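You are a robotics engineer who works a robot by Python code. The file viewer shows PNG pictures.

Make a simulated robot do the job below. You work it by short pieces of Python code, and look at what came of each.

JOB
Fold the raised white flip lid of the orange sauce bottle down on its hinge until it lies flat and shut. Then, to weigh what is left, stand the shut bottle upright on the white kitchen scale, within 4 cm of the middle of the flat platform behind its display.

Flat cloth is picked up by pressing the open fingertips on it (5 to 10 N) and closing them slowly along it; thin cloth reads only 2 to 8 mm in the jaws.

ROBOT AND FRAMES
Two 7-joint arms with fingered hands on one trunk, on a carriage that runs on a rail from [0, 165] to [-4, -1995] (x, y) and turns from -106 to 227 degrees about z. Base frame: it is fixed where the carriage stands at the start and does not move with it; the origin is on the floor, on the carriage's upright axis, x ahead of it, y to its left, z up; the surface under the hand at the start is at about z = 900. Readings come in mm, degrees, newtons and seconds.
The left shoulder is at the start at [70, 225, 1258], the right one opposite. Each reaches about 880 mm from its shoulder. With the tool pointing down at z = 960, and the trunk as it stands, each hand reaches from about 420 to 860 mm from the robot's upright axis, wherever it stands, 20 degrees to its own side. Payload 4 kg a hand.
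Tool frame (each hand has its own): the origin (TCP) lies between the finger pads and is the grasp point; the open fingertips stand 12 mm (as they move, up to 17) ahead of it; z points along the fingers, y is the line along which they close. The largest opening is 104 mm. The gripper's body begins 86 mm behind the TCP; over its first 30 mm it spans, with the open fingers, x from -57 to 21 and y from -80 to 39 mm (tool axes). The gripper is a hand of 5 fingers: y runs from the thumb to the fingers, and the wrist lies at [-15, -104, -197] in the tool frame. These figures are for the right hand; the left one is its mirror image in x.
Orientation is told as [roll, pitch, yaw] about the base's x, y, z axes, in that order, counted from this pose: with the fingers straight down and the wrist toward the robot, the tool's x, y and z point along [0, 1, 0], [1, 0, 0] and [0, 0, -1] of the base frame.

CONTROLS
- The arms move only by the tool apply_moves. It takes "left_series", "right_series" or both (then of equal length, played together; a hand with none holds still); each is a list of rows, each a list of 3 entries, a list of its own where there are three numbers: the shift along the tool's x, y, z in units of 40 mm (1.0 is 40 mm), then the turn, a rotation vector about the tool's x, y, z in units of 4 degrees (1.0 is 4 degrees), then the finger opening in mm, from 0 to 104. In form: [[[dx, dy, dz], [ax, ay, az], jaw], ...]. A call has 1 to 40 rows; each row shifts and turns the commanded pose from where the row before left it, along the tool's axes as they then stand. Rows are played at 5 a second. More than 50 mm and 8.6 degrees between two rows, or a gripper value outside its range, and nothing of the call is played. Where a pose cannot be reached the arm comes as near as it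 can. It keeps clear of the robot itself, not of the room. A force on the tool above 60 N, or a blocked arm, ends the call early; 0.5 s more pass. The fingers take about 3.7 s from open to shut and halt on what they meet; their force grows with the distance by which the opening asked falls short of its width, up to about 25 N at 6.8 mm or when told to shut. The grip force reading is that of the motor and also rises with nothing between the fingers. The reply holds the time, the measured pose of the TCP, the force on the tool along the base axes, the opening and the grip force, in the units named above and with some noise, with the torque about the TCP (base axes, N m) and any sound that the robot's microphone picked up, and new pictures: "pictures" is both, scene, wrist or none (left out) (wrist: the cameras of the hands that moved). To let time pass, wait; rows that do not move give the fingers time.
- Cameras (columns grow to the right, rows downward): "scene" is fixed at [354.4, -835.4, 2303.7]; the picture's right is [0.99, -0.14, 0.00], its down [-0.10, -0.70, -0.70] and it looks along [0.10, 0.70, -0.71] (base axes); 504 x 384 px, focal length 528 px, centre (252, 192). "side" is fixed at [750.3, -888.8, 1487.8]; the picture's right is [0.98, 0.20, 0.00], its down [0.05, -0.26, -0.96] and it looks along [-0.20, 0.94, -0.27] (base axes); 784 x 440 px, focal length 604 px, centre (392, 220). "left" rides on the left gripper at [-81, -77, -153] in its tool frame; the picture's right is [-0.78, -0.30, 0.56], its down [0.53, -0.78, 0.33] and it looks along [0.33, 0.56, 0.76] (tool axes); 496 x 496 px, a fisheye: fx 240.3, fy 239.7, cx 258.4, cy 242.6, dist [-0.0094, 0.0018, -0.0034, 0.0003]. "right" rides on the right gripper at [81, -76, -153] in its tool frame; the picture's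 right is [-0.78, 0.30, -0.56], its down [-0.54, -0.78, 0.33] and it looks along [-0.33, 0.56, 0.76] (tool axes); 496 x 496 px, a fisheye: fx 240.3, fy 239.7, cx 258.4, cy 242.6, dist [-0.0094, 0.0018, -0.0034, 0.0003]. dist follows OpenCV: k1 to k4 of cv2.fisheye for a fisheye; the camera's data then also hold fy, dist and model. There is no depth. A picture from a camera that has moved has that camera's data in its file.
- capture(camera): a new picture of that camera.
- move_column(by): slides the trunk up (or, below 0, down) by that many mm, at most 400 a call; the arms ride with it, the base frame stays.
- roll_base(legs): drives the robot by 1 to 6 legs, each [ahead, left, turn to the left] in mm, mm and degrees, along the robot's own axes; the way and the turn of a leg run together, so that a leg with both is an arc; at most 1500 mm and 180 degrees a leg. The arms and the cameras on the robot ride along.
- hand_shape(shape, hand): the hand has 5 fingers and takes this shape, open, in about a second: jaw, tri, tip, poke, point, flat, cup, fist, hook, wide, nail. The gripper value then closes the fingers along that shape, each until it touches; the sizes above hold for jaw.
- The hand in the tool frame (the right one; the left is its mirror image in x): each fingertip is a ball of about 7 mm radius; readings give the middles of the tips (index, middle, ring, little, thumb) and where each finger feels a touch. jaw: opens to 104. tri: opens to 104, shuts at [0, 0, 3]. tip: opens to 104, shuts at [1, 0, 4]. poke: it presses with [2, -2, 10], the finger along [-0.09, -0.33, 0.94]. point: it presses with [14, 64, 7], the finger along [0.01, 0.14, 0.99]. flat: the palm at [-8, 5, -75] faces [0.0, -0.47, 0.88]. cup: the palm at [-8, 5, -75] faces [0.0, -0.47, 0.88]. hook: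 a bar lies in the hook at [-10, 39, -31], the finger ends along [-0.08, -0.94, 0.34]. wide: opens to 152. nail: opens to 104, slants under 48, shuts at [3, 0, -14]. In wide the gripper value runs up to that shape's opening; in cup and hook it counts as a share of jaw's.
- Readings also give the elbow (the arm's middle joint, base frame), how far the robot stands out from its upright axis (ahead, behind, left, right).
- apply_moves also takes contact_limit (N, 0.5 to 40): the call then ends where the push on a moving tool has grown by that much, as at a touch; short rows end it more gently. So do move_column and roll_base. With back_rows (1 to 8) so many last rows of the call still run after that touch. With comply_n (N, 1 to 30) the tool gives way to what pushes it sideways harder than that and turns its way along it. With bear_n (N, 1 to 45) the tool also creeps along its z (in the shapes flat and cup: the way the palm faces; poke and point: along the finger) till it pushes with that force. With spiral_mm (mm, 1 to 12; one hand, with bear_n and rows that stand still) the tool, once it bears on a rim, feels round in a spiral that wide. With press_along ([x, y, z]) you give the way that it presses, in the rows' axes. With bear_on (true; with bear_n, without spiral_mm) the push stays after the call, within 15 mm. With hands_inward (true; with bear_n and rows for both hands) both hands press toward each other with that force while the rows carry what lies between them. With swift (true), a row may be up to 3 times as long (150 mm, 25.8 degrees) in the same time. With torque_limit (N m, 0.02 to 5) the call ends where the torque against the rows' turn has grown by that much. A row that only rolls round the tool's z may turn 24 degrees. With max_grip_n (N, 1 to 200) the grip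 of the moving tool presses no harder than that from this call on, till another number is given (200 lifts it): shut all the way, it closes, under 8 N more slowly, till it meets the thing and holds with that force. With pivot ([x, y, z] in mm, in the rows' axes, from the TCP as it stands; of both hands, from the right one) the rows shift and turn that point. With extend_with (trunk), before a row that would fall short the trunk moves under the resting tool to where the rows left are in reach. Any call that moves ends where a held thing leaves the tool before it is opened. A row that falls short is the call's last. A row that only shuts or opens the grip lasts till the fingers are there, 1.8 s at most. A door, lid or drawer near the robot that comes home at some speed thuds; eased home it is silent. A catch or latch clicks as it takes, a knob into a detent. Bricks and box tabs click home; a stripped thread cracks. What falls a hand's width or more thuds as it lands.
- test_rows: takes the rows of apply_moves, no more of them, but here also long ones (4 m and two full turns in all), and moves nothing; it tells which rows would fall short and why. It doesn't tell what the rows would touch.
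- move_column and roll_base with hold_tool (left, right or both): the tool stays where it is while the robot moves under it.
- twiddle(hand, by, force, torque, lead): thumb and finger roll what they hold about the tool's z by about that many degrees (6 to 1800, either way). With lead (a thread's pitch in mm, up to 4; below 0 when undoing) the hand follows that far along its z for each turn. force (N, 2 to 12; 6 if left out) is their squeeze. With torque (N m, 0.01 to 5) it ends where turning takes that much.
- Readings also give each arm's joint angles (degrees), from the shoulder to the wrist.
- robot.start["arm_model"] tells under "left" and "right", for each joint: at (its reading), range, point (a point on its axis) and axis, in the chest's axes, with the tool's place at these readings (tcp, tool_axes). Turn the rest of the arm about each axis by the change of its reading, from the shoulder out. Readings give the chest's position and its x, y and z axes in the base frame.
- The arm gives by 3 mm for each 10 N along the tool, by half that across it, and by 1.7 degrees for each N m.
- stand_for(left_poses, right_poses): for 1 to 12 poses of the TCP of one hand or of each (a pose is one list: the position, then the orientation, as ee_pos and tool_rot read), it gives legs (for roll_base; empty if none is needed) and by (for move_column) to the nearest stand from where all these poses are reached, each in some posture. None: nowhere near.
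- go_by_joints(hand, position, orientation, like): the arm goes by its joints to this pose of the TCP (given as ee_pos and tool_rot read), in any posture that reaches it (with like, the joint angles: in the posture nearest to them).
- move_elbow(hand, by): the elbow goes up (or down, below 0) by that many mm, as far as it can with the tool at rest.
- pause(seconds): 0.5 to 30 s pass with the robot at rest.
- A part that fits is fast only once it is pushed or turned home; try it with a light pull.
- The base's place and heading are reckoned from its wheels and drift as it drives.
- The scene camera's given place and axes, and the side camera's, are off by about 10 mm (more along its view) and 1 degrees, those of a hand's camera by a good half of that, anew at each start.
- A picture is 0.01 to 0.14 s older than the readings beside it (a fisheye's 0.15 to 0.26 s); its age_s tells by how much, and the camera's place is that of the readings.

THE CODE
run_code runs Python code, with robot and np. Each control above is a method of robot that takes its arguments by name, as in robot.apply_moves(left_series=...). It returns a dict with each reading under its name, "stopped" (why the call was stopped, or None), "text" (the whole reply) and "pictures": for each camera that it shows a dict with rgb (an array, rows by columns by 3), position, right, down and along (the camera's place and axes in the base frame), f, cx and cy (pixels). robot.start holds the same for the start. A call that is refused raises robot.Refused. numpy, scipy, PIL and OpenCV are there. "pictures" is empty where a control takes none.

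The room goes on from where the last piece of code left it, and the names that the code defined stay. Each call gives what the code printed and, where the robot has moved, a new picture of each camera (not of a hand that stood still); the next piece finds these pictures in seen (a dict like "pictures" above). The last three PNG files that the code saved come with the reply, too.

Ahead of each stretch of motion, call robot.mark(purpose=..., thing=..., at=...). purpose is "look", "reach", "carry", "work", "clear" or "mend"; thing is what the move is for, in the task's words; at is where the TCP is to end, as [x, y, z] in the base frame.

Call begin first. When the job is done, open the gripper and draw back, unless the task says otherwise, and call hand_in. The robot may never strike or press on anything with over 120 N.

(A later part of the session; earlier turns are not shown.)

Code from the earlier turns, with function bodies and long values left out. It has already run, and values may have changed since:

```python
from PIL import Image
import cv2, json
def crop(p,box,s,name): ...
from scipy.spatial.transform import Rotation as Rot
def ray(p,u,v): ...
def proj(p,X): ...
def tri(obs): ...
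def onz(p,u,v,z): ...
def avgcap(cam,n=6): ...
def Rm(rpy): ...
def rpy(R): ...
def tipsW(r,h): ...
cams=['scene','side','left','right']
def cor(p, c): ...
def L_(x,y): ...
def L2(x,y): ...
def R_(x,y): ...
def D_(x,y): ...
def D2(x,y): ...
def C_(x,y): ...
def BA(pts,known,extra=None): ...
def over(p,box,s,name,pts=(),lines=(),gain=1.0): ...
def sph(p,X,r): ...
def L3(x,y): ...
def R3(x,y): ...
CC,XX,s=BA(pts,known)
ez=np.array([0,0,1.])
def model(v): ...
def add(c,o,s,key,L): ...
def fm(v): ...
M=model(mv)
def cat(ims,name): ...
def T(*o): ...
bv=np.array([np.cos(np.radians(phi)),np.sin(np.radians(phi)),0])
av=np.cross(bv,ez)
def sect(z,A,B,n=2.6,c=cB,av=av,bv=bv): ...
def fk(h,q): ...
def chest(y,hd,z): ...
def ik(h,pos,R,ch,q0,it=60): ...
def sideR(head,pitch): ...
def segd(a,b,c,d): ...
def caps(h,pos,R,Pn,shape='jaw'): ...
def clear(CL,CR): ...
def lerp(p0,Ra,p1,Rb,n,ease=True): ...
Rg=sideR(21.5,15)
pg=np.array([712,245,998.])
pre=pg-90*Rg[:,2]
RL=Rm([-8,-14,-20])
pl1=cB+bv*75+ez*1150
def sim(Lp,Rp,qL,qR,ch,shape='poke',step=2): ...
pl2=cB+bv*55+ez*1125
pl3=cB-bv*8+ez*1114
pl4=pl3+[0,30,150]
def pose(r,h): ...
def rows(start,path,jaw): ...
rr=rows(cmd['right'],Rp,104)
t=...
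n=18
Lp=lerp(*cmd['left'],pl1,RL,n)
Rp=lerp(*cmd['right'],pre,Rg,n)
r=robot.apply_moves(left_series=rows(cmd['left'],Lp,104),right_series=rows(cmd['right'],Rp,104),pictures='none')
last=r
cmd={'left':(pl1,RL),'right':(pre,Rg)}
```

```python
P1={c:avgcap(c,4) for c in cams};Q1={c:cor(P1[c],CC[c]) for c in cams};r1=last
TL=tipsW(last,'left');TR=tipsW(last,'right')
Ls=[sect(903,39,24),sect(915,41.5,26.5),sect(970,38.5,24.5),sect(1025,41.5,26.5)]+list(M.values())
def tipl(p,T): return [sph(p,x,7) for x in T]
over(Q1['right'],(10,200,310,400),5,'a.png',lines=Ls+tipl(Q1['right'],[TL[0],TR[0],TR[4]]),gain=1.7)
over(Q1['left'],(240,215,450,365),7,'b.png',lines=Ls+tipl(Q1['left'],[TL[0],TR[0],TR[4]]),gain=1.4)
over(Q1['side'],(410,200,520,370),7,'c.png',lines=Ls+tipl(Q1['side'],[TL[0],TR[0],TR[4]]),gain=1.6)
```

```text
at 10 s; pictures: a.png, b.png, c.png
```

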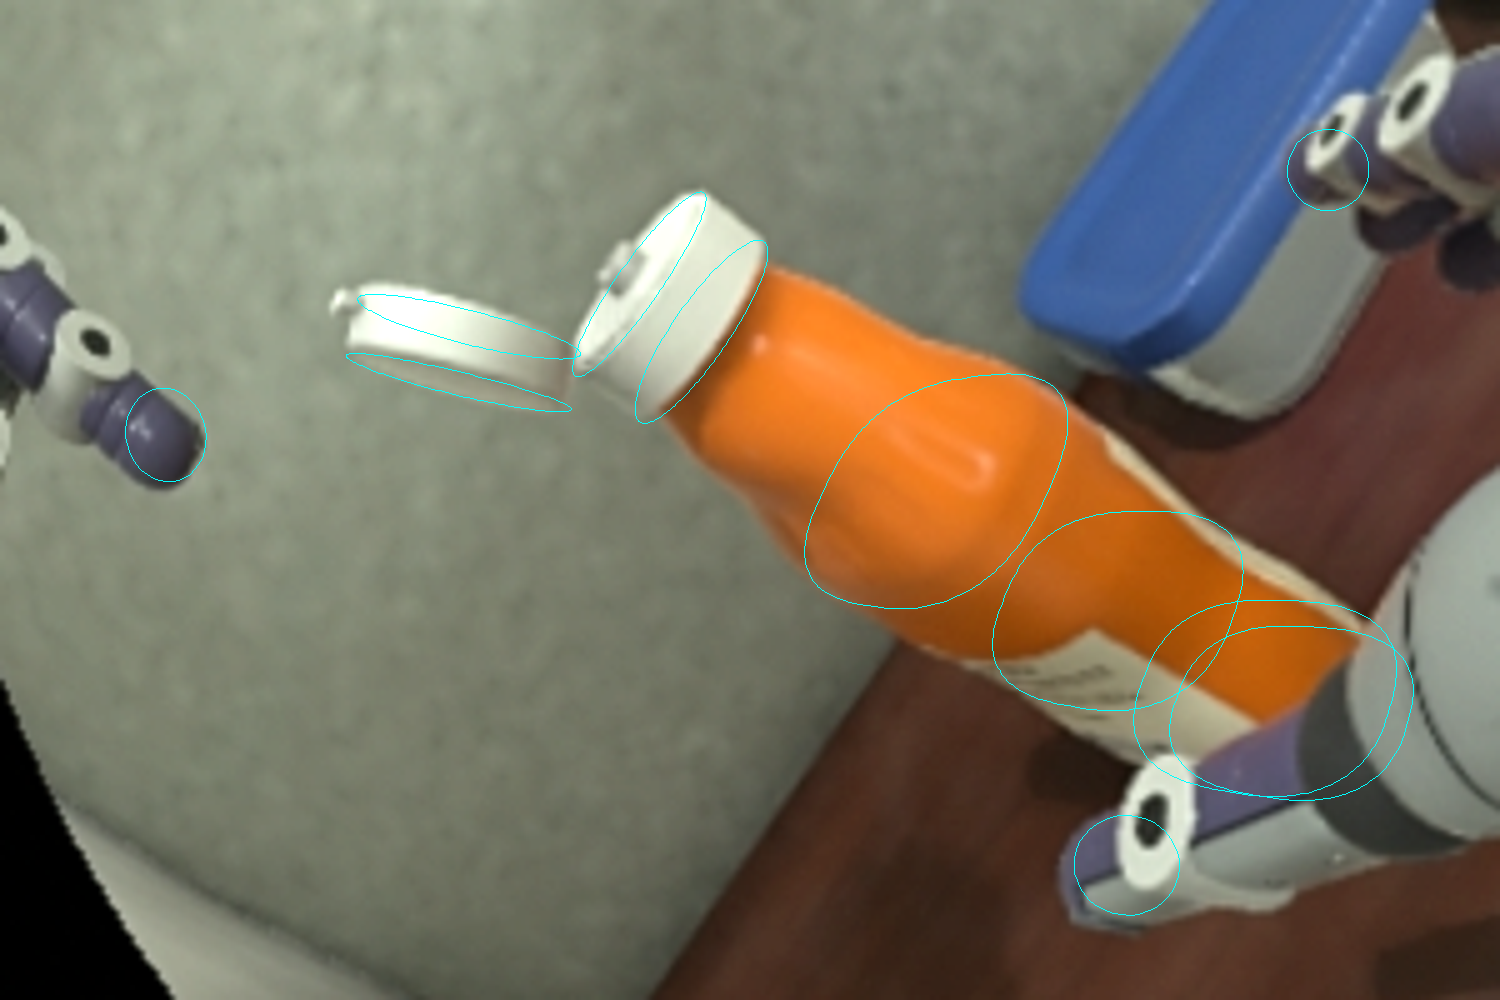

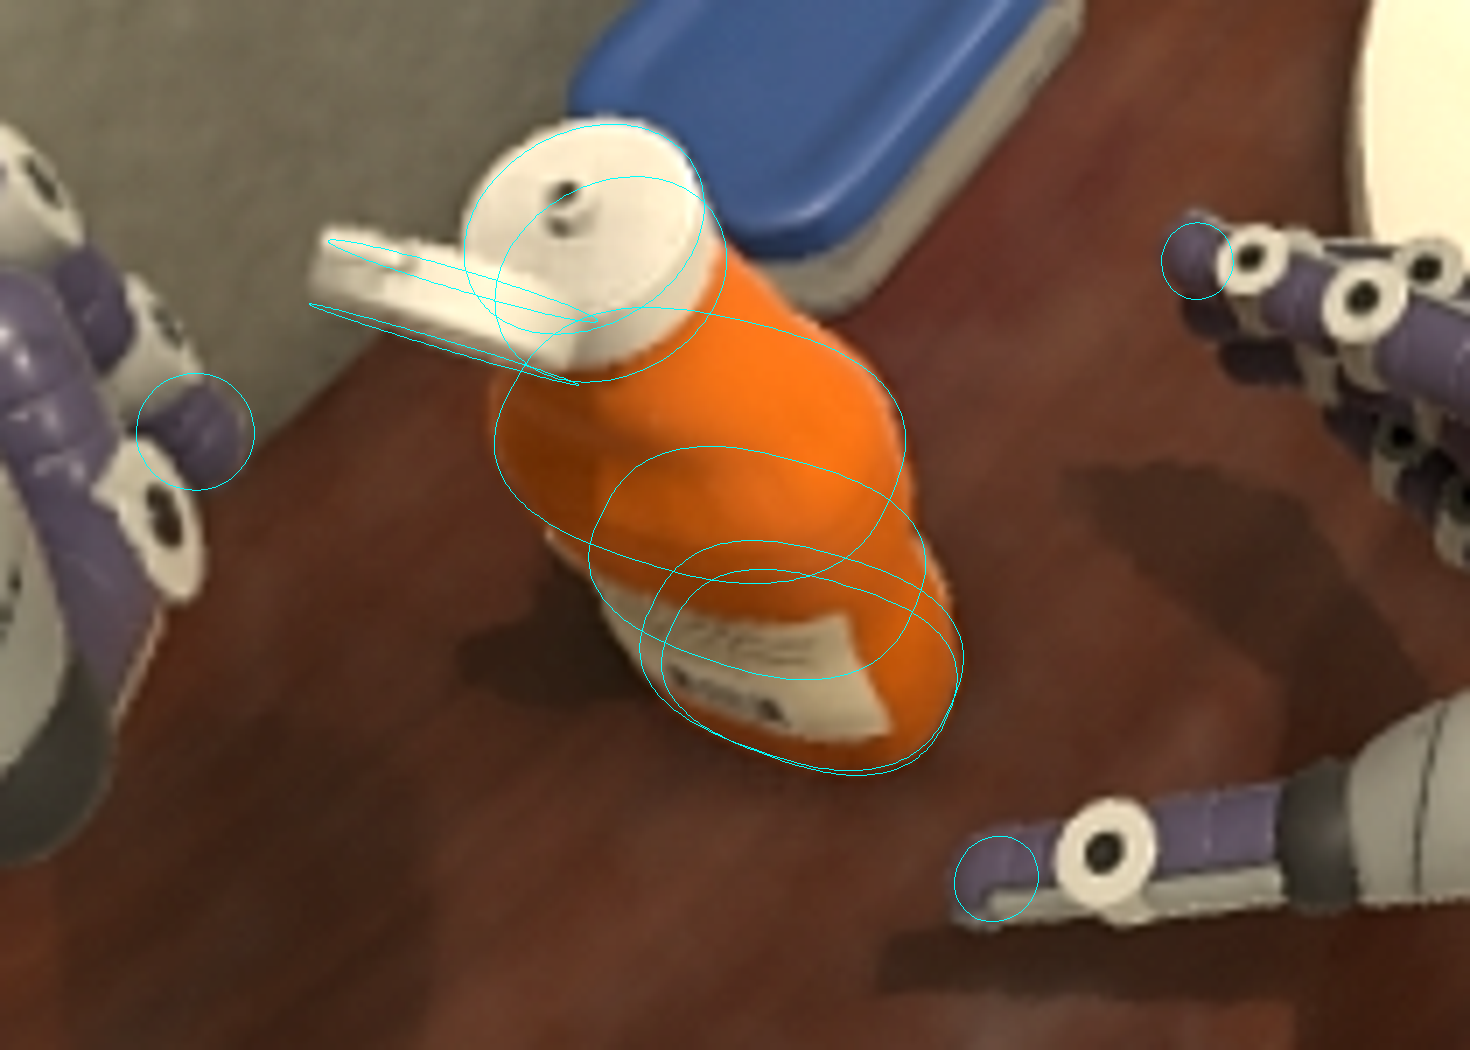

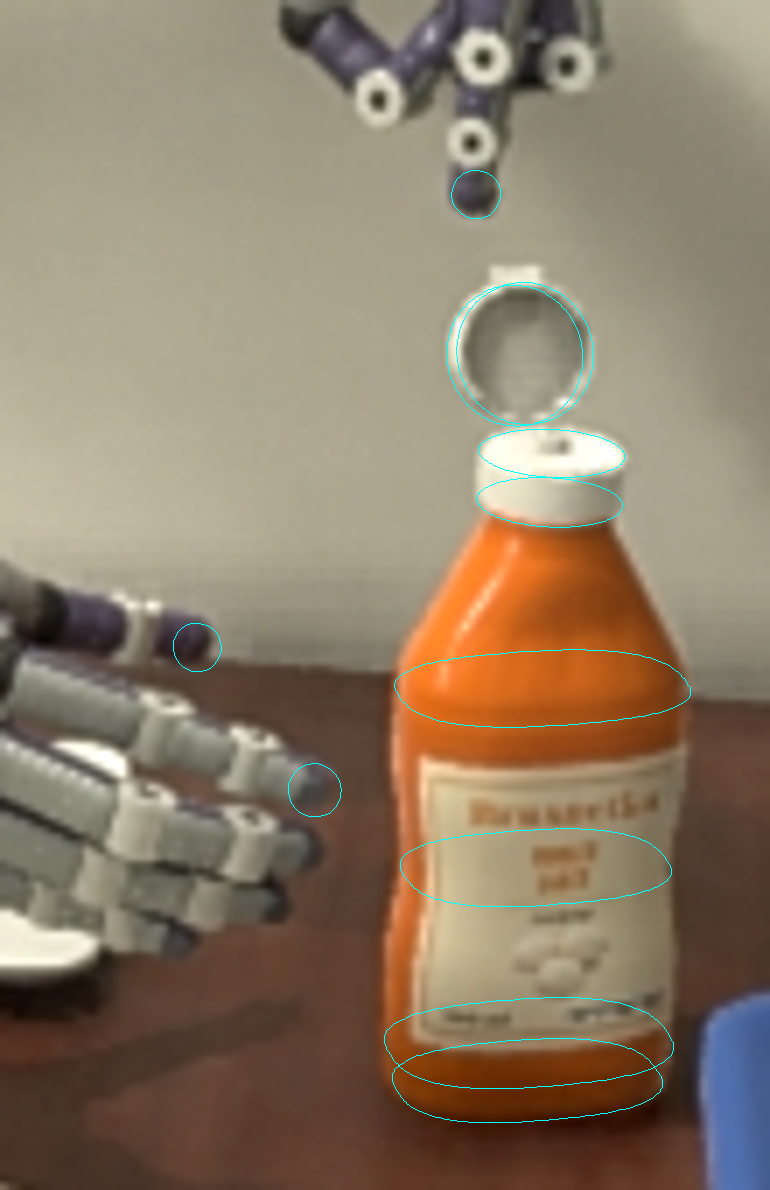

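```python
cB=np.array([712.6,244.8,0])
tipL=np.array([-3.1,-0.1,3.0])
def tcpL(b,z,R=RL): return cB+bv*b+ez*z-R@tipL
pg=cB-av*4+ez*1000
robot.mark(purpose="reach",thing="orange sauce bottle",at=list(map(float,pg)))
sl,sr=pose(last,'left'),pose(last,'right')
n=7
pl2=tcpL(60,1121)
Lp=lerp(*sl,pl2,RL,n)+[(pl2,RL)]*8;Rp=lerp(*sr,pg,Rg,n)+[(pg,Rg)]*8
jaw=[100,96,91,86,81,76,71,66,61,56,51,46,41,38,38]
r=robot.apply_moves(left_series=rows(sl,Lp,104),right_series=rows(sr,Rp,jaw),max_grip_n=13)
print(r['text']);last=r;print(pg,pl2)
```

```text
time: 13.4
left_ee_pos: [690.5, 305.8, 1121.0]
left_tool_rot: [-8.0, -14.0, -19.8]
left_contact_force: [0.3, 0.1, 0.0]
left_mean force: [0.24, -0.03, 0.08]
left_wrist_torque: [0.05, 0.02, 0.01]
left_finger_gap: 0.0
left_finger_force: 0.0
left_shape: poke
left_fingertips: [[-3.1, -0.1, 3.0], [9.7, -4.9, -46.9], [24.6, -6.7, -55.1], [37.6, -7.2, -62.7], [-6.5, -2.9, -40.7]]
left_joint angles: [75.4, 13.4, -48.4, 53.8, 73.1, -61.6, -13.0]
left_elbow: [260.9, 414.8, 1189.7]
right_ee_pos: [707.7, 244.6, 1000.6]
right_tool_rot: [75.0, -0.1, -68.5]
right_contact_force: [0.3, -0.6, 0.7]
right_mean force: [0.28, 0.06, 0.25]
right_wrist_torque: [-0.02, 0.0, 0.07]
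right_finger_gap: 45.2
right_finger_force: 13.4
right_shape: jaw
right_fingertips: [[6.5, 31.5, 4.4], [-11.3, 32.1, 2.7], [-27.5, 31.1, -0.3], [-42.6, 29.3, -12.6], [-0.3, -26.8, 2.3]]
right_touch: [[5.8, 27.2, 4.0], [-10.6, 27.4, 3.7], [-25.5, 26.0, 0.7], -, [1.0, -21.8, 2.7]]
right_joint angles: [76.6, -5.3, -112.4, 53.4, -163.7, 93.3, 17.0]
right_elbow: [433.5, -14.2, 1174.6]
left joints allow a turn about the tool's z of: [30.0, -110.0]
right joints allow a turn about the tool's z of: [290.0, -50.0]
trunk travel left (down, up): [-754.0, 186.0]
robot x, y, heading: [-0.6, 2.1, 22.1]
stands out: [807.0, 944.0, 404.0, 2102.0]
chest position: [0.8, 0.5, 1257.3]
chest axes: [[0.9284, 0.3717, -0.0001], [-0.3717, 0.9284, 0.0], [0.0001, 0.0, 1.0]]
[ 708.88  243.33 1000.  ] [ 691.31  304.08 1123.49]
at 13 s; pictures: scene, right, left, side
```

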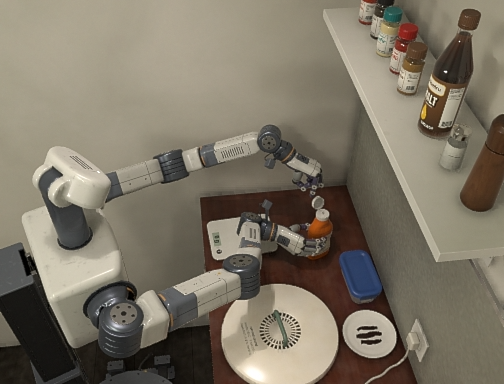

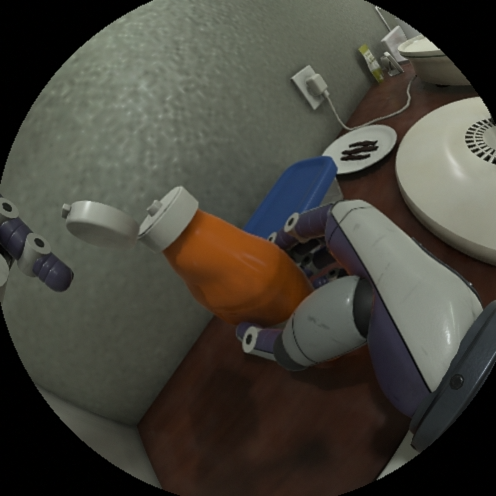

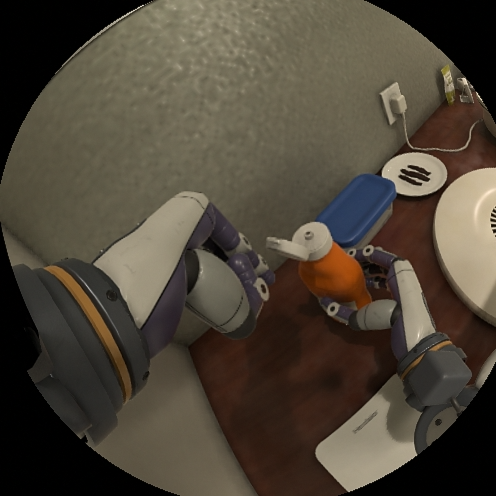

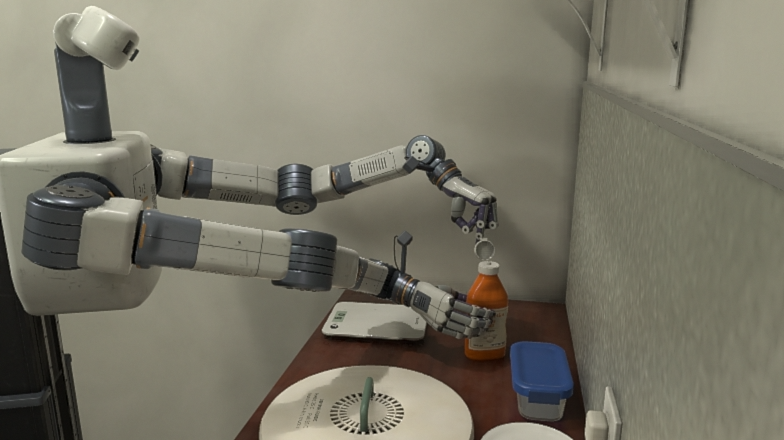

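```python
P2={c:avgcap(c,3) for c in cams[1:]};Q2={c:cor(P2[c],CC[c]) for c in P2}
TL=tipsW(last,'left');TR=tipsW(last,'right')
Ls=[sect(903,39,24),sect(1025,41.5,26.5)]+list(M.values())
over(Q2['right'],(0,160,300,360),5,'a.png',lines=Ls+tipl(Q2['right'],[TL[0]]),gain=1.5)
over(Q2['left'],(240,205,400,345),7,'b.png',lines=Ls+tipl(Q2['left'],[TL[0]]),gain=1.4)
over(Q2['side'],(440,200,520,370),7,'c.png',lines=Ls,gain=1.6)
```

```text
at 13 s; pictures: a.png, b.png, c.png
```

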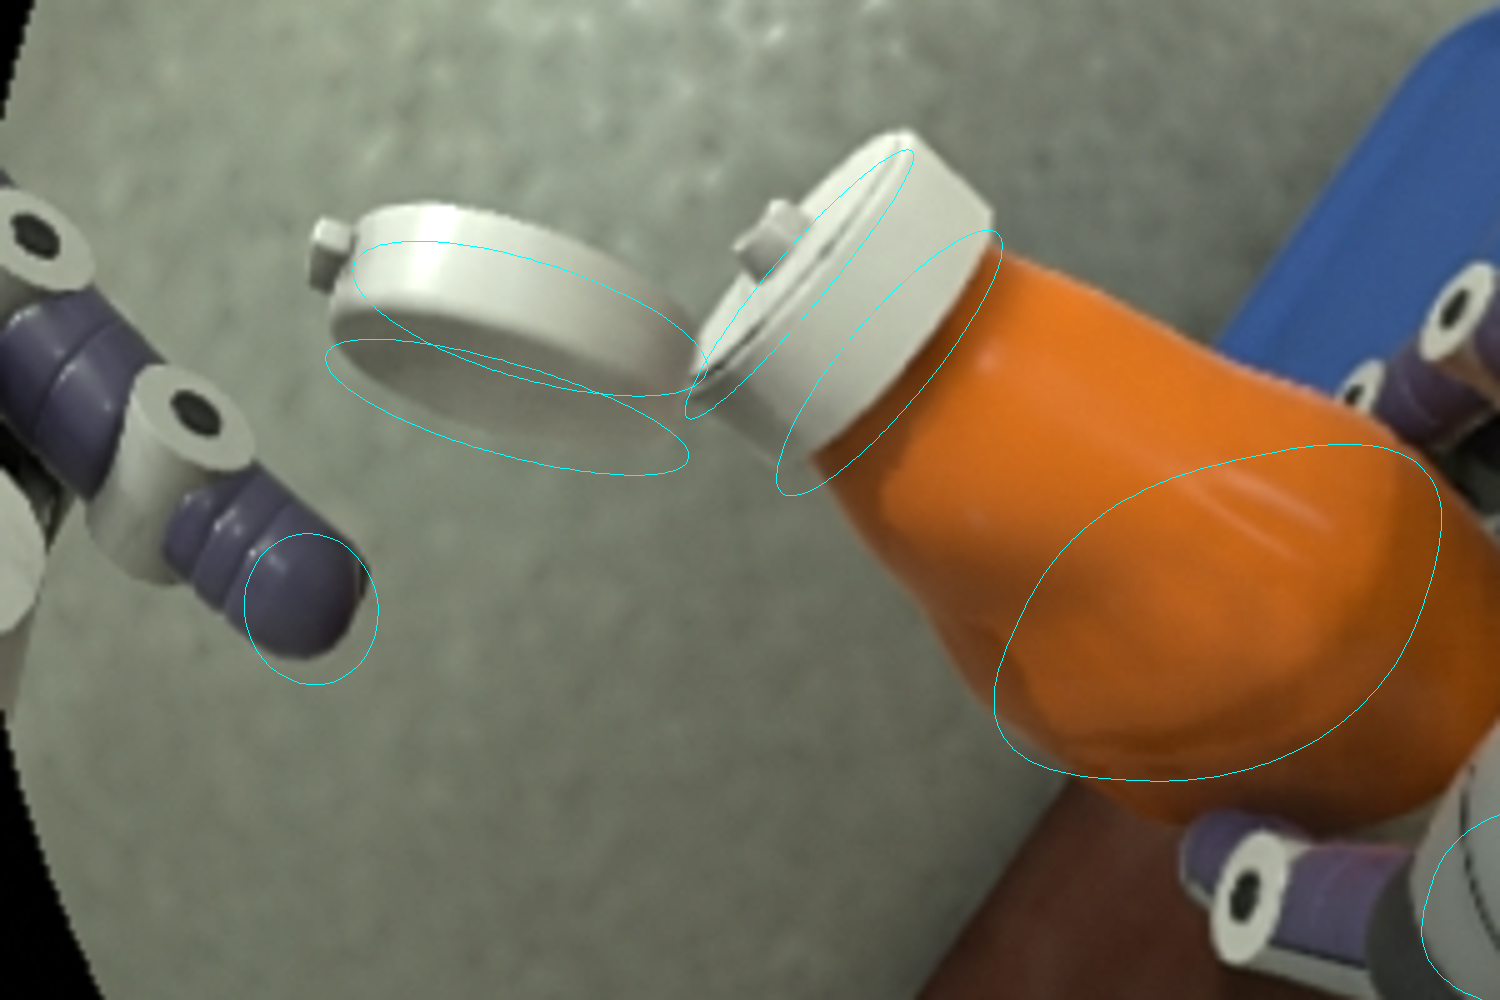

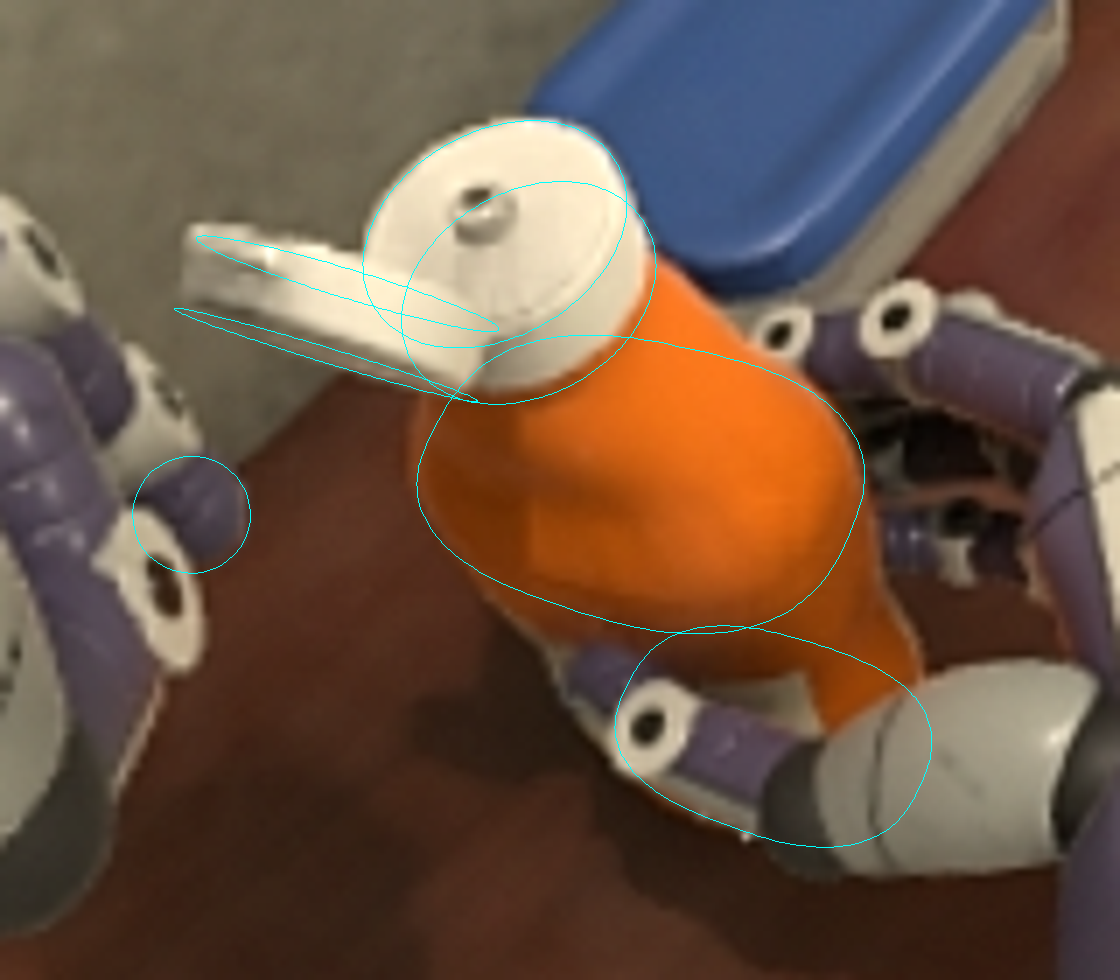

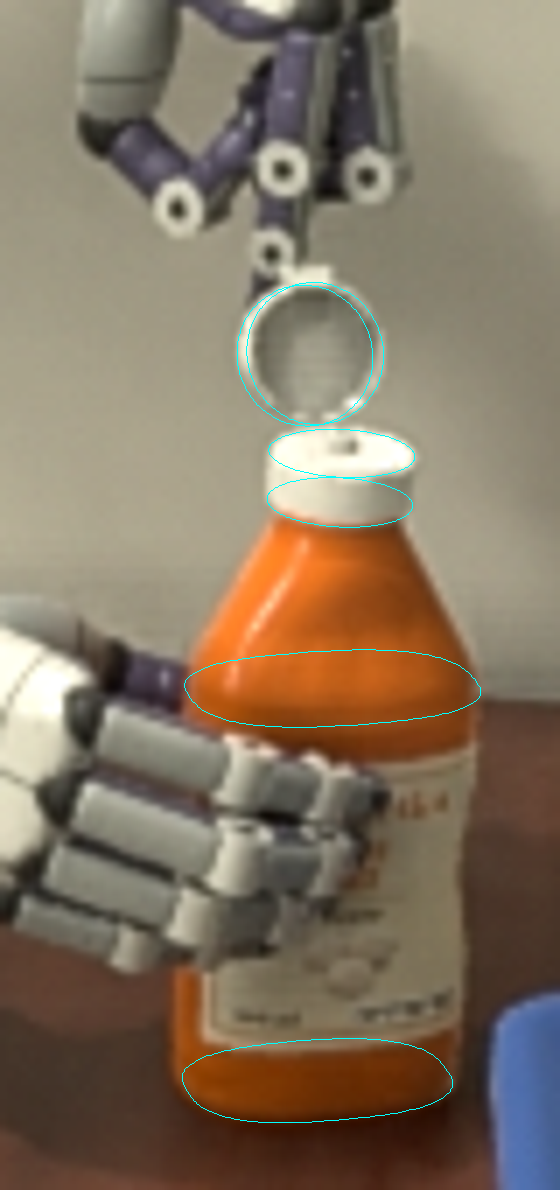

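```python
cB=np.array([713.0,244.2,0])
def arc(A,u=28.5,nn=15.5):
    a=np.radians(A);return 19.7-u*np.cos(a)+nn*np.sin(a),1097+u*np.sin(a)+nn*np.cos(a)
bz=[(56,1119.5),(51,1120.5),(46.5,1121.5),(42,1123)]+[arc(A) for A in np.arange(96,7,-8)]
print(np.array(bz).T)
path=[(tcpL(b,z),RL) for b,z in bz]
robot.mark(purpose="work",thing="white flip lid",at=list(map(float,tcpL(-8.5,1112))))
sl=(pose(last,'left')[0],RL)
r=robot.apply_moves(left_series=rows(sl,path,104),contact_limit=9)
print(r['text']);last=r;print(path[-1][0])
def bzof(r):
    t=tipsW(r,'left')[0]-cB;return np.array([t@av,t@bv,t[2]])
print(bzof(r))
```

```text
[[  56.     51.     46.5    42.     38.09   34.2    30.02   25.63   21.14   16.61   12.15    7.83    3.74   -0.03   -3.42   -6.37]
 [1119.5  1120.5  1121.5  1123.   1123.72 1126.02 1127.76 1128.89 1129.41 1129.3  1128.55 1127.19 1125.25 1122.75 1119.76 1116.32]]
time: 17.2
left_ee_pos: [716.2, 241.8, 1122.0]
left_tool_rot: [-8.0, -14.0, -19.8]
left_contact_force: [0.0, 0.7, 0.3]
left_wrist_torque: [-0.02, -0.01, 0.02]
left_finger_gap: 0.0
left_finger_force: 0.0
left_shape: poke
left_fingertips: [[-3.1, -0.1, 3.0], [9.7, -4.9, -46.9], [24.6, -6.7, -55.1], [37.6, -7.2, -62.7], [-6.5, -2.9, -40.7]]
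left_joint angles: [77.3, 5.2, -50.1, 48.4, 69.1, -58.8, -9.5]
left_elbow: [288.6, 374.7, 1192.8]
right_ee_pos: [707.7, 244.6, 1000.6]
right_tool_rot: [75.0, -0.1, -68.5]
right_contact_force: [-0.4, 0.0, -0.3]
right_wrist_torque: [-0.05, 0.02, 0.07]
right_finger_gap: 44.8
right_finger_force: 12.9
right_shape: jaw
right_fingertips: [[6.5, 31.5, 4.4], [-11.3, 32.1, 2.7], [-27.5, 31.1, -0.3], [-42.6, 29.3, -12.6], [-0.3, -26.8, 2.3]]
right_touch: [[5.5, 26.8, 3.4], [-10.4, 26.9, 3.6], [-26.7, 25.9, 1.5], -, [0.8, -22.3, 2.9]]
right_joint angles: [76.6, -5.3, -112.4, 53.4, -163.7, 93.3, 17.0]
right_elbow: [433.5, -14.2, 1174.6]
left joints allow a turn about the tool's z of: [20.0, -90.0]
trunk travel left (down, up): [-754.0, 186.0]
robot x, y, heading: [-0.6, 2.1, 22.1]
stands out: [807.0, 944.0, 404.0, 2102.0]
chest position: [0.8, 0.5, 1257.3]
chest axes: [[0.9283, 0.3717, -0.0001], [-0.3717, 0.9283, 0.0], [0.0001, 0.0, 1.0]]
[ 716.04  241.73 1118.8 ]
[   0.18   -6.37 1119.51]
at 17 s; pictures: scene, left, side
```

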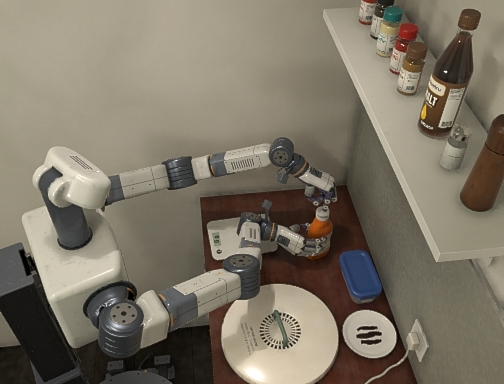

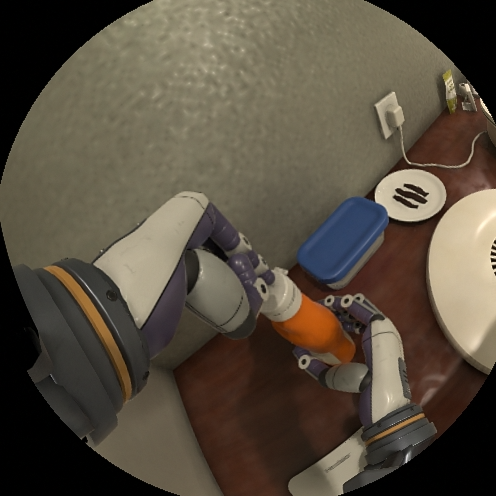

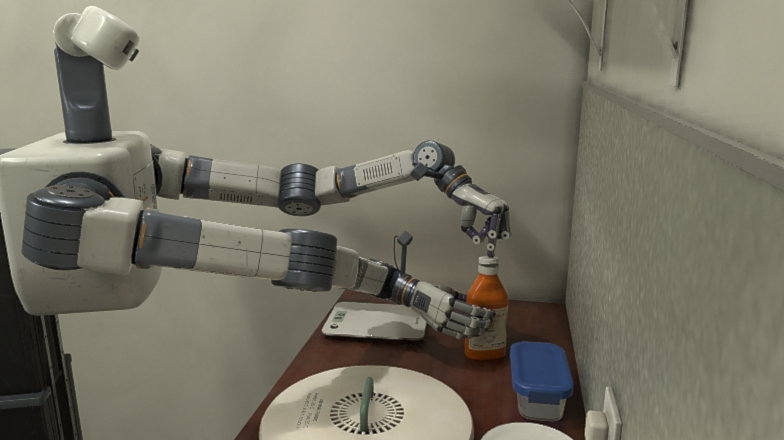

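```python
def rect(p,target,fov,size,name,gain=1.5):
    d=np.array(target)-p['position'];d/=np.linalg.norm(d);rt=np.cross(d,ez);rt/=np.linalg.norm(rt);dn=np.cross(d,rt)
    g=np.linspace(-1,1,size)*np.tan(np.radians(fov/2));X,Y=np.meshgrid(g,g)
    W=p['position']+100*(d+X[...,None]*rt+Y[...,None]*dn);uv=(proj(p,W)-.5).astype(np.float32)
    o=cv2.remap(p['rgb'],uv[...,0],uv[...,1],cv2.INTER_CUBIC);im=Image.fromarray(np.clip(o*float(gain),0,255).astype(np.uint8))
    if name: im.save(name)
    return im
q=cor(avgcap('right',3),CC['right']);rect(q,cB+ez*1105,40,900,'a.png',1.3)
```

```text
at 17 s; pictures: a.png
```

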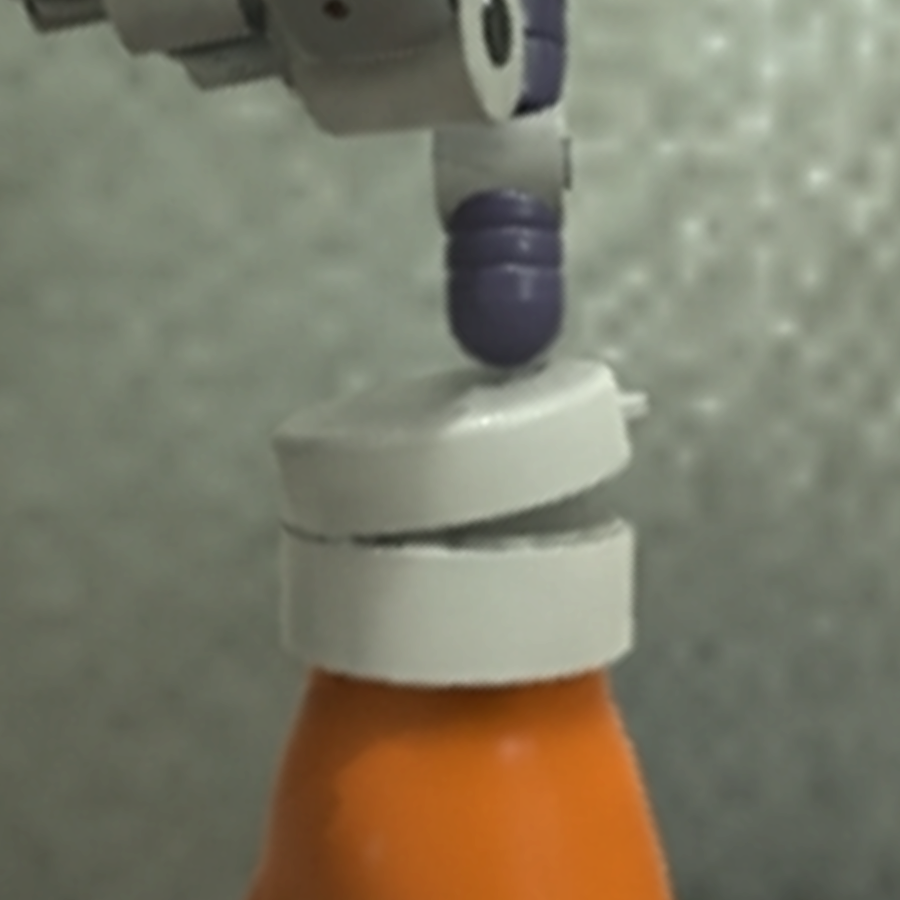

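```python
p0=pose(last,'left')[0]
d=[(-.8,2),(-1.5,4),(-2,6),(-2,7.5),(-2,9),(-2,10.5),(-2,12),(-2,13)]
path=[(p0+bv*b-ez*z,RL) for b,z in d]
r=robot.apply_moves(left_series=rows((p0,RL),path,104),contact_limit=20)
print(r['text']);last=r;print(bzof(r))
q=cor(avgcap('right',3),CC['right']);rect(q,cB+ez*1105,40,900,'a.png',1.3)
```

```text
time: 19.1
left_ee_pos: [717.4, 238.8, 1114.4]
left_tool_rot: [-7.8, -14.5, -19.9]
left_contact_force: [-0.3, 1.0, 10.1]
left_wrist_torque: [0.01, -0.03, 0.02]
left_finger_gap: 0.0
left_finger_force: 0.1
left_shape: poke
left_fingertips: [[-2.7, 1.0, 3.2], [9.7, -4.9, -46.9], [24.6, -6.7, -55.1], [37.6, -7.2, -62.7], [-6.5, -2.9, -40.7]]
left_touch: [[2.8, 2.5, 9.6], -, -, -, -]
left_joint angles: [76.4, 5.0, -50.1, 48.5, 68.7, -57.8, -9.7]
left_elbow: [286.6, 372.2, 1189.6]
right_ee_pos: [707.6, 244.4, 1000.8]
right_tool_rot: [75.1, -0.1, -68.5]
right_contact_force: [1.4, -0.2, -0.9]
right_wrist_torque: [0.05, 0.02, 0.04]
right_finger_gap: 44.7
right_finger_force: 12.8
right_shape: jaw
right_fingertips: [[6.5, 31.5, 4.4], [-11.3, 32.1, 2.7], [-27.5, 31.1, -0.3], [-42.6, 29.3, -12.6], [-0.3, -26.8, 2.3]]
right_touch: [[5.8, 26.8, 3.9], [-11.5, 26.8, 4.1], [-27.6, 26.3, 1.0], -, [0.7, -22.1, 2.9]]
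right_joint angles: [76.5, -5.4, -112.5, 53.2, -163.7, 93.1, 17.0]
right_elbow: [433.9, -13.3, 1171.1]
left joints allow a turn about the tool's z of: [20.0, -90.0]
trunk travel left (down, up): [-754.0, 186.0]
robot x, y, heading: [-0.6, 2.1, 22.1]
stands out: [806.0, 944.0, 404.0, 2102.0]
chest position: [0.3, -0.1, 1258.0]
chest axes: [[0.9283, 0.3717, 0.0008], [-0.3717, 0.9283, -0.0002], [-0.0008, -0.0001, 1.0]]
heard: click
[   1.31  -10.07 1111.94]
at 19 s; pictures: scene, left, side, a.png
```

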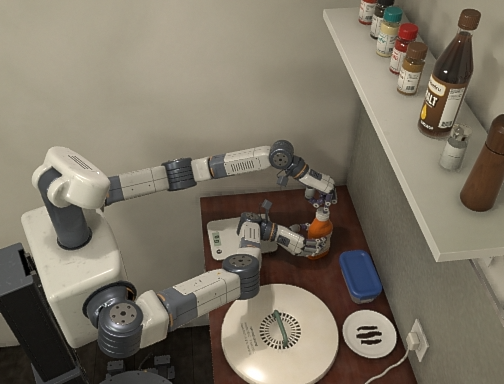

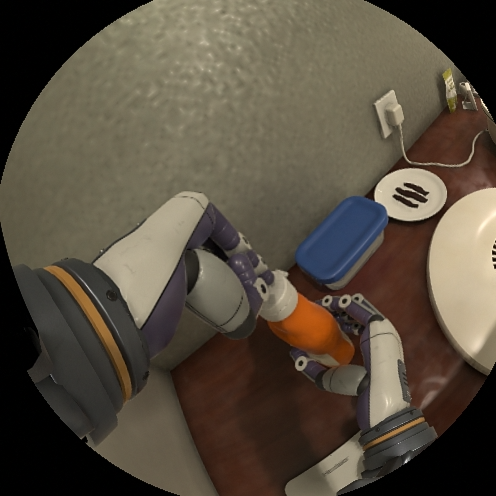

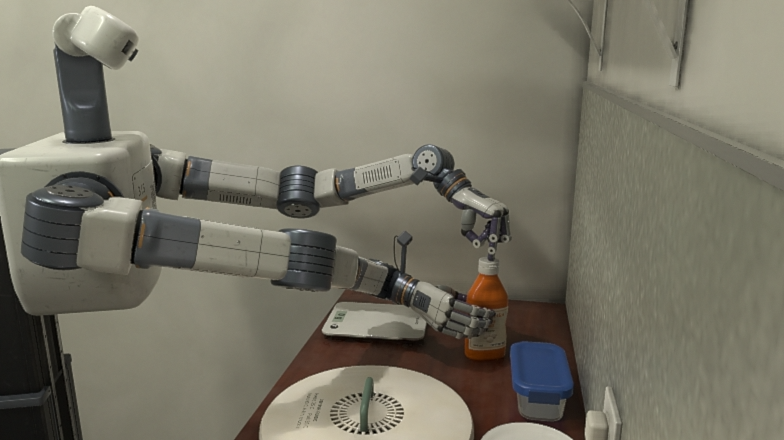

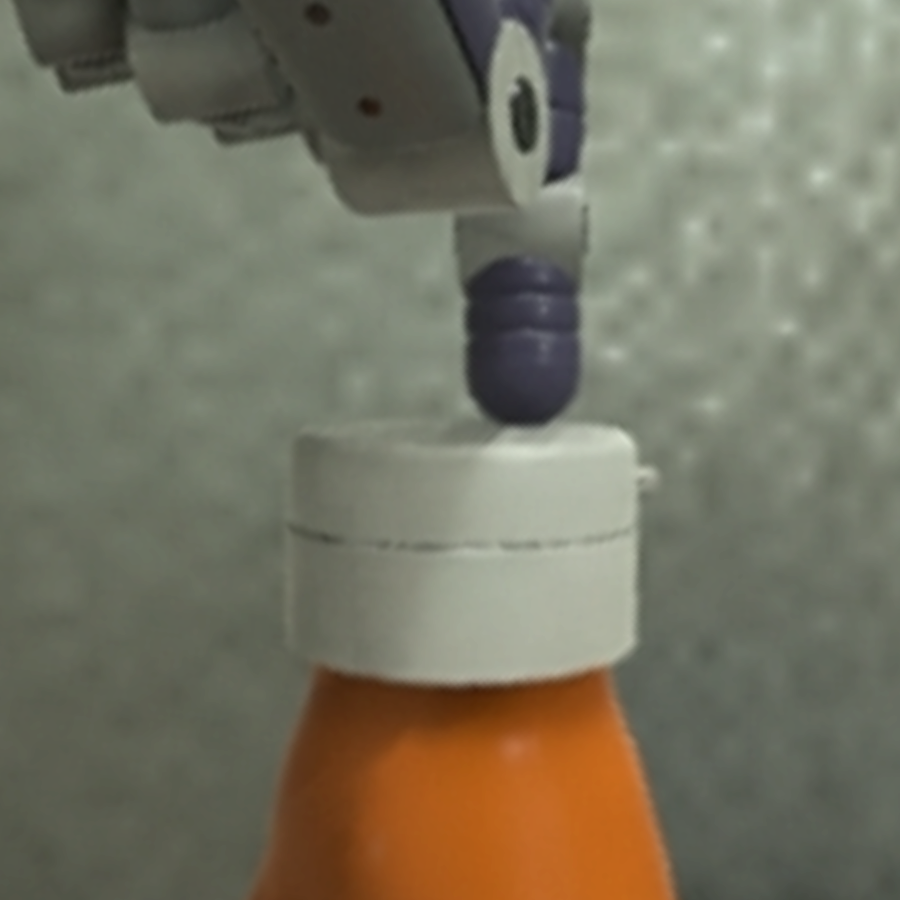

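```python
pl4=np.array([700,255,1262.])
robot.mark(purpose="clear",thing="white flip lid",at=list(map(float,pl4)))
p0=pose(last,'left')[0]-ez*4
n=8;s_=np.linspace(0,1,n+1)[1:];e=.35*s_+.65*(3*s_**2-2*s_**3)
path=[(p0+(pl4-p0)*np.array([t**2,t**2,t]),RL) for t in e]
r=robot.apply_moves(left_series=rows((p0,RL),path,104))
print(r['text']);last=r
q=cor(avgcap('right',3),CC['right']);rect(q,cB+ez*1105,40,900,'a.png',1.3);qhold=q
```

```text
time: 21.2
left_ee_pos: [700.3, 257.2, 1257.8]
left_tool_rot: [-8.1, -14.1, -19.9]
left_contact_force: [0.2, 0.4, 0.0]
left_wrist_torque: [0.01, 0.01, 0.0]
left_finger_gap: 0.0
left_finger_force: 0.1
left_shape: poke
left_fingertips: [[-2.7, 1.0, 3.2], [9.7, -4.9, -46.9], [24.6, -6.7, -55.1], [37.6, -7.2, -62.7], [-6.5, -2.9, -40.7]]
left_joint angles: [90.5, 5.1, -46.9, 44.6, 72.5, -69.8, -7.8]
left_elbow: [292.1, 376.7, 1274.8]
right_ee_pos: [707.7, 244.5, 1000.7]
right_tool_rot: [75.0, -0.1, -68.5]
right_contact_force: [-0.8, -0.3, 0.4]
right_wrist_torque: [-0.06, 0.01, 0.01]
right_finger_gap: 44.5
right_finger_force: 13.0
right_shape: jaw
right_fingertips: [[5.4, 31.7, 4.0], [-10.7, 32.2, 4.1], [-27.5, 31.1, -0.3], [-42.6, 29.3, -12.6], [-0.7, -28.3, 2.8]]
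right_touch: [[5.3, 27.1, 4.2], [-10.9, 25.9, 4.0], [-25.9, 25.6, 1.8], -, [0.5, -21.5, 3.1]]
right_joint angles: [76.5, -5.3, -112.4, 53.4, -163.7, 93.3, 17.0]
right_elbow: [433.9, -13.3, 1171.1]
left joints allow a turn about the tool's z of: [20.0, -90.0]
trunk travel left (down, up): [-754.0, 186.0]
robot x, y, heading: [-0.6, 2.1, 22.1]
stands out: [797.0, 944.0, 404.0, 2102.0]
chest position: [0.4, -0.0, 1257.9]
chest axes: [[0.9283, 0.3717, 0.0], [-0.3717, 0.9283, 0.0001], [0.0, 0.0, 1.0]]
at 21 s; pictures: scene, left, side, a.png
```

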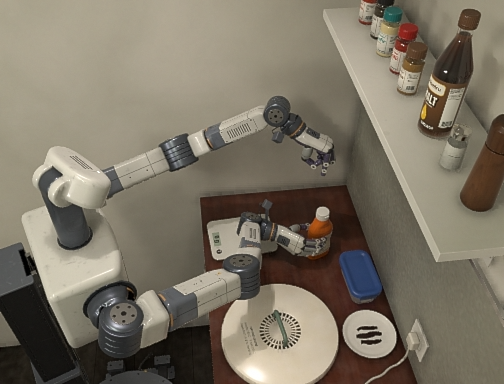

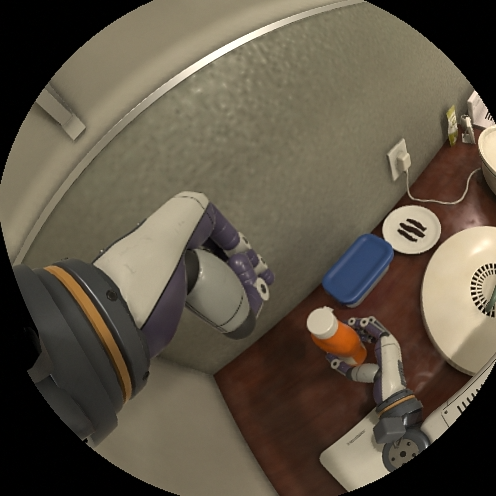

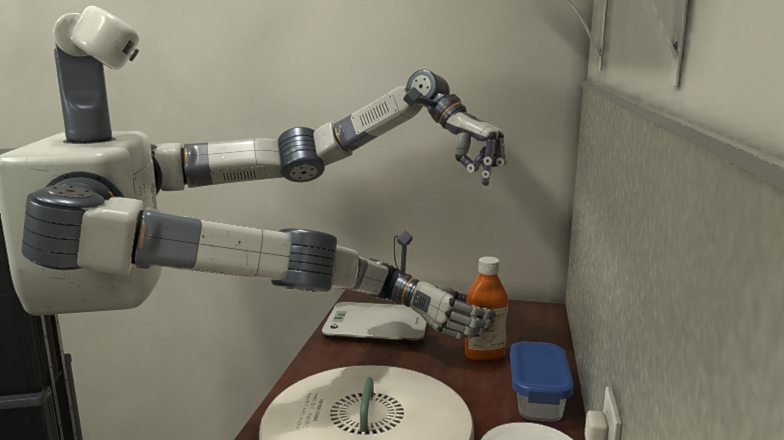

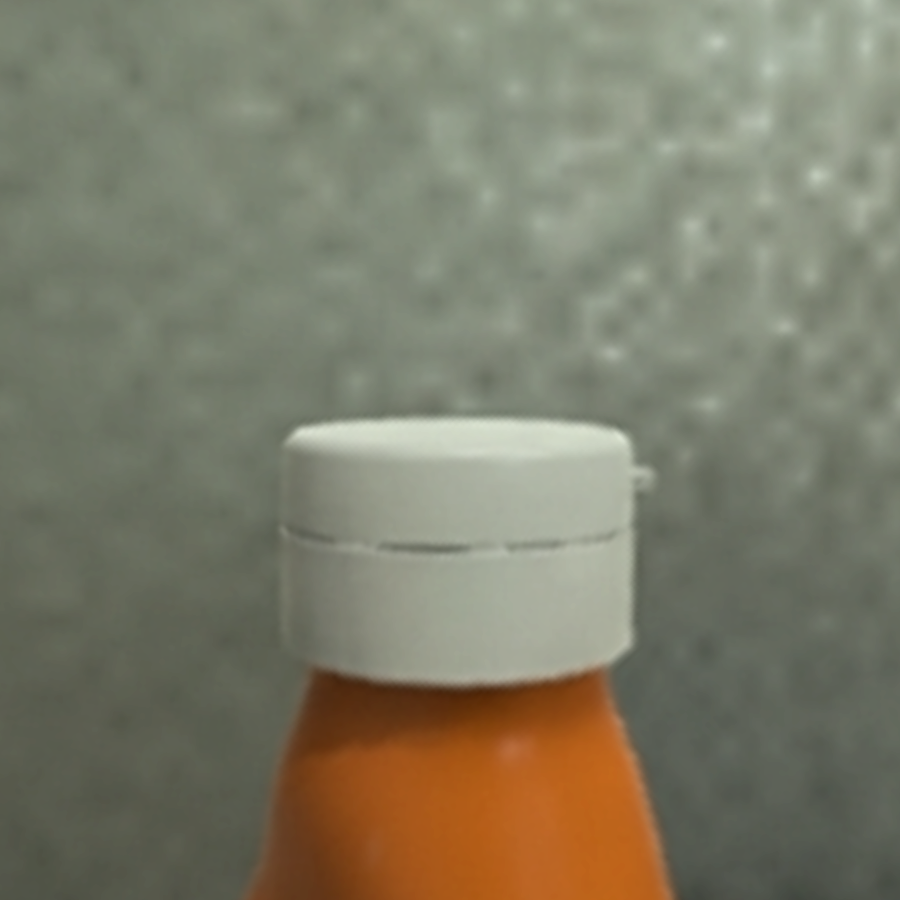

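```python
p0=pose(last,'right')[0]
off=Rg.T@(cB+ez*p0[2]-p0)
Rp_=sideR(65,15);tgt=np.array([486,334,p0[2]+20.5])-Rp_@off
n=18;s_=np.linspace(0,1,n+1)[1:]
sm=lambda t:(lambda t:3*t**2-2*t**3)(np.clip(t,0,1))
path=[(p0,Rg)]
for t in s_:
    h=sm((t-.14)/.80);z=p0[2]+52*sm(t/.35)-21*sm((t-.7)/.3)
    p=p0+(tgt-p0)*h;p[2]=z;path.append((p,sideR(21.5+43.5*h,15)))
ret=lerp(tgt,Rp_,tgt-100*Rp_[:,2]+ez*20,Rp_,5)
t=robot.test_rows(right_series=rows((p0,Rg),path+[(tgt,Rp_)]+ret,36));print(t['text'])
chn=chest(0,21.8,1258)
sim([pose(last,'left')]*(len(path)+5),path+ret,last['left_joint angles'],last['right_joint angles'],chn,step=3)
if t['text'].startswith('every row'):
    robot.mark(purpose="carry",thing="shut orange sauce bottle",at=list(map(float,tgt)))
    r=robot.apply_moves(right_series=rows((p0,Rg),path,36),max_grip_n=18)
    print(r['text']);last=r;print(path[-1][0],tgt)
```

```text
every row is in reach
right fingertips at the last pose, as now bent (base frame): [[474.0, 234.0, 1071.0], [472.0, 231.0, 1056.0], [468.0, 224.0, 1041.0], [459.0, 211.0, 1030.0], [418.0, 258.0, 1066.0]]
2 [ 90.   5. -47.  45.  73. -70.  -8.] 0.0 [ 291.  376. 1274.] | [  78.   -5. -112.   55. -163.   94.   16.] 0.0 [ 436.  -18. 1179.] [ 488.  270. 1050.] (142, 'fist', 'cam')
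5 [ 90.   5. -47.  45.  73. -70.  -8.] 0.0 [ 291.  376. 1274.] | [  82.   -2. -111.   65. -163.   97.   15.] 0.0 [ 449.  -33. 1204.] [ 470.  264. 1083.] (128, 'fist', 'cam')
8 [ 90.   5. -47.  45.  73. -70.  -8.] 0.0 [ 291.  376. 1274.] | [  85.    1. -114.   80. -164.   98.   18.] 0.0 [ 458.  -45. 1220.] [ 416.  244. 1089.] (127, 'elbow', 'wrist')
11 [ 90.   5. -47.  45.  73. -70.  -8.] 0.0 [ 291.  376. 1274.] | [  90.   -0. -120.   93. -164.   96.   23.] 0.0 [ 457.  -39. 1249.] [ 359.  221. 1089.] (97, 'elbow', 'cam')
14 [ 90.   5. -47.  45.  73. -70.  -8.] 0.0 [ 291.  376. 1274.] | [  95.   -4. -126.  100. -164.   92.   29.] 0.0 [ 447.  -19. 1277.] [ 319.  204. 1086.] (75, 'elbow', 'cam')
17 [ 90.   5. -47.  45.  73. -70.  -8.] 0.0 [ 291.  376. 1274.] | [  97.   -8. -131.  100. -164.   90.   34.] 0.0 [ 435.   -0. 1286.] [ 305.  198. 1070.] (78, 'elbow', 'cam')
20 [ 90.   5. -47.  45.  73. -70.  -8.] 0.0 [ 291.  376. 1274.] | [  99.   -6. -132.  109. -164.   95.   38.] 0.0 [ 439.  -10. 1298.] [ 290.  166. 1075.] (94, 'elbow', 'cam')
23 [ 90.   5. -47.  45.  73. -70.  -8.] 0.0 [ 291.  376. 1274.] | [ 103.   -2. -132.  123. -163.  102.   40.] 0.0 [ 448.  -34. 1323.] [ 264.  111. 1104.] (123, 'elbow', 'cam')
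time: 25.5
left_ee_pos: [701.5, 257.4, 1257.1]
left_tool_rot: [-8.2, -14.1, -19.9]
left_contact_force: [0.4, -0.1, -0.4]
left_wrist_torque: [-0.01, 0.0, -0.04]
left_finger_gap: 0.0
left_finger_force: 0.0
left_shape: poke
left_fingertips: [[-2.7, 1.0, 3.2], [9.7, -4.9, -46.9], [24.6, -6.7, -55.1], [37.6, -7.2, -62.7], [-6.5, -2.9, -40.7]]
left_joint angles: [91.4, 5.6, -49.3, 44.4, 74.7, -69.0, -7.6]
left_elbow: [288.5, 378.0, 1279.2]
right_ee_pos: [483.6, 331.3, 1031.4]
right_tool_rot: [74.6, 0.0, -25.2]
right_contact_force: [1.5, 0.5, -6.0]
right_wrist_torque: [-0.02, 0.02, -0.02]
right_finger_gap: 41.9
right_finger_force: 17.9
right_shape: jaw
right_fingertips: [[4.9, 31.2, 4.0], [-11.4, 31.1, 3.2], [-28.5, 30.3, -0.3], [-42.0, 27.6, -12.5], [-0.3, -26.9, 3.2]]
right_touch: [[6.0, 27.1, 4.5], [-10.9, 25.9, 3.9], [-27.1, 24.5, 1.3], -, [0.1, -22.7, 2.9]]
right_joint angles: [97.5, -8.4, -131.1, 100.4, -163.3, 89.5, 34.5]
right_elbow: [434.0, -1.1, 1287.6]
right joints allow a turn about the tool's z of: [280.0, -20.0]
trunk travel left (down, up): [-754.0, 186.0]
robot x, y, heading: [-0.6, 2.1, 22.1]
stands out: [799.0, 944.0, 404.0, 2102.0]
chest position: [1.0, 0.2, 1255.0]
chest axes: [[0.9284, 0.3717, -0.0008], [-0.3717, 0.9284, -0.0001], [0.0007, 0.0004, 1.0]]
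[ 481.95  330.57 1031.7 ] [ 481.95  330.57 1021.2 ]
at 25 s; pictures: scene, right, side
```

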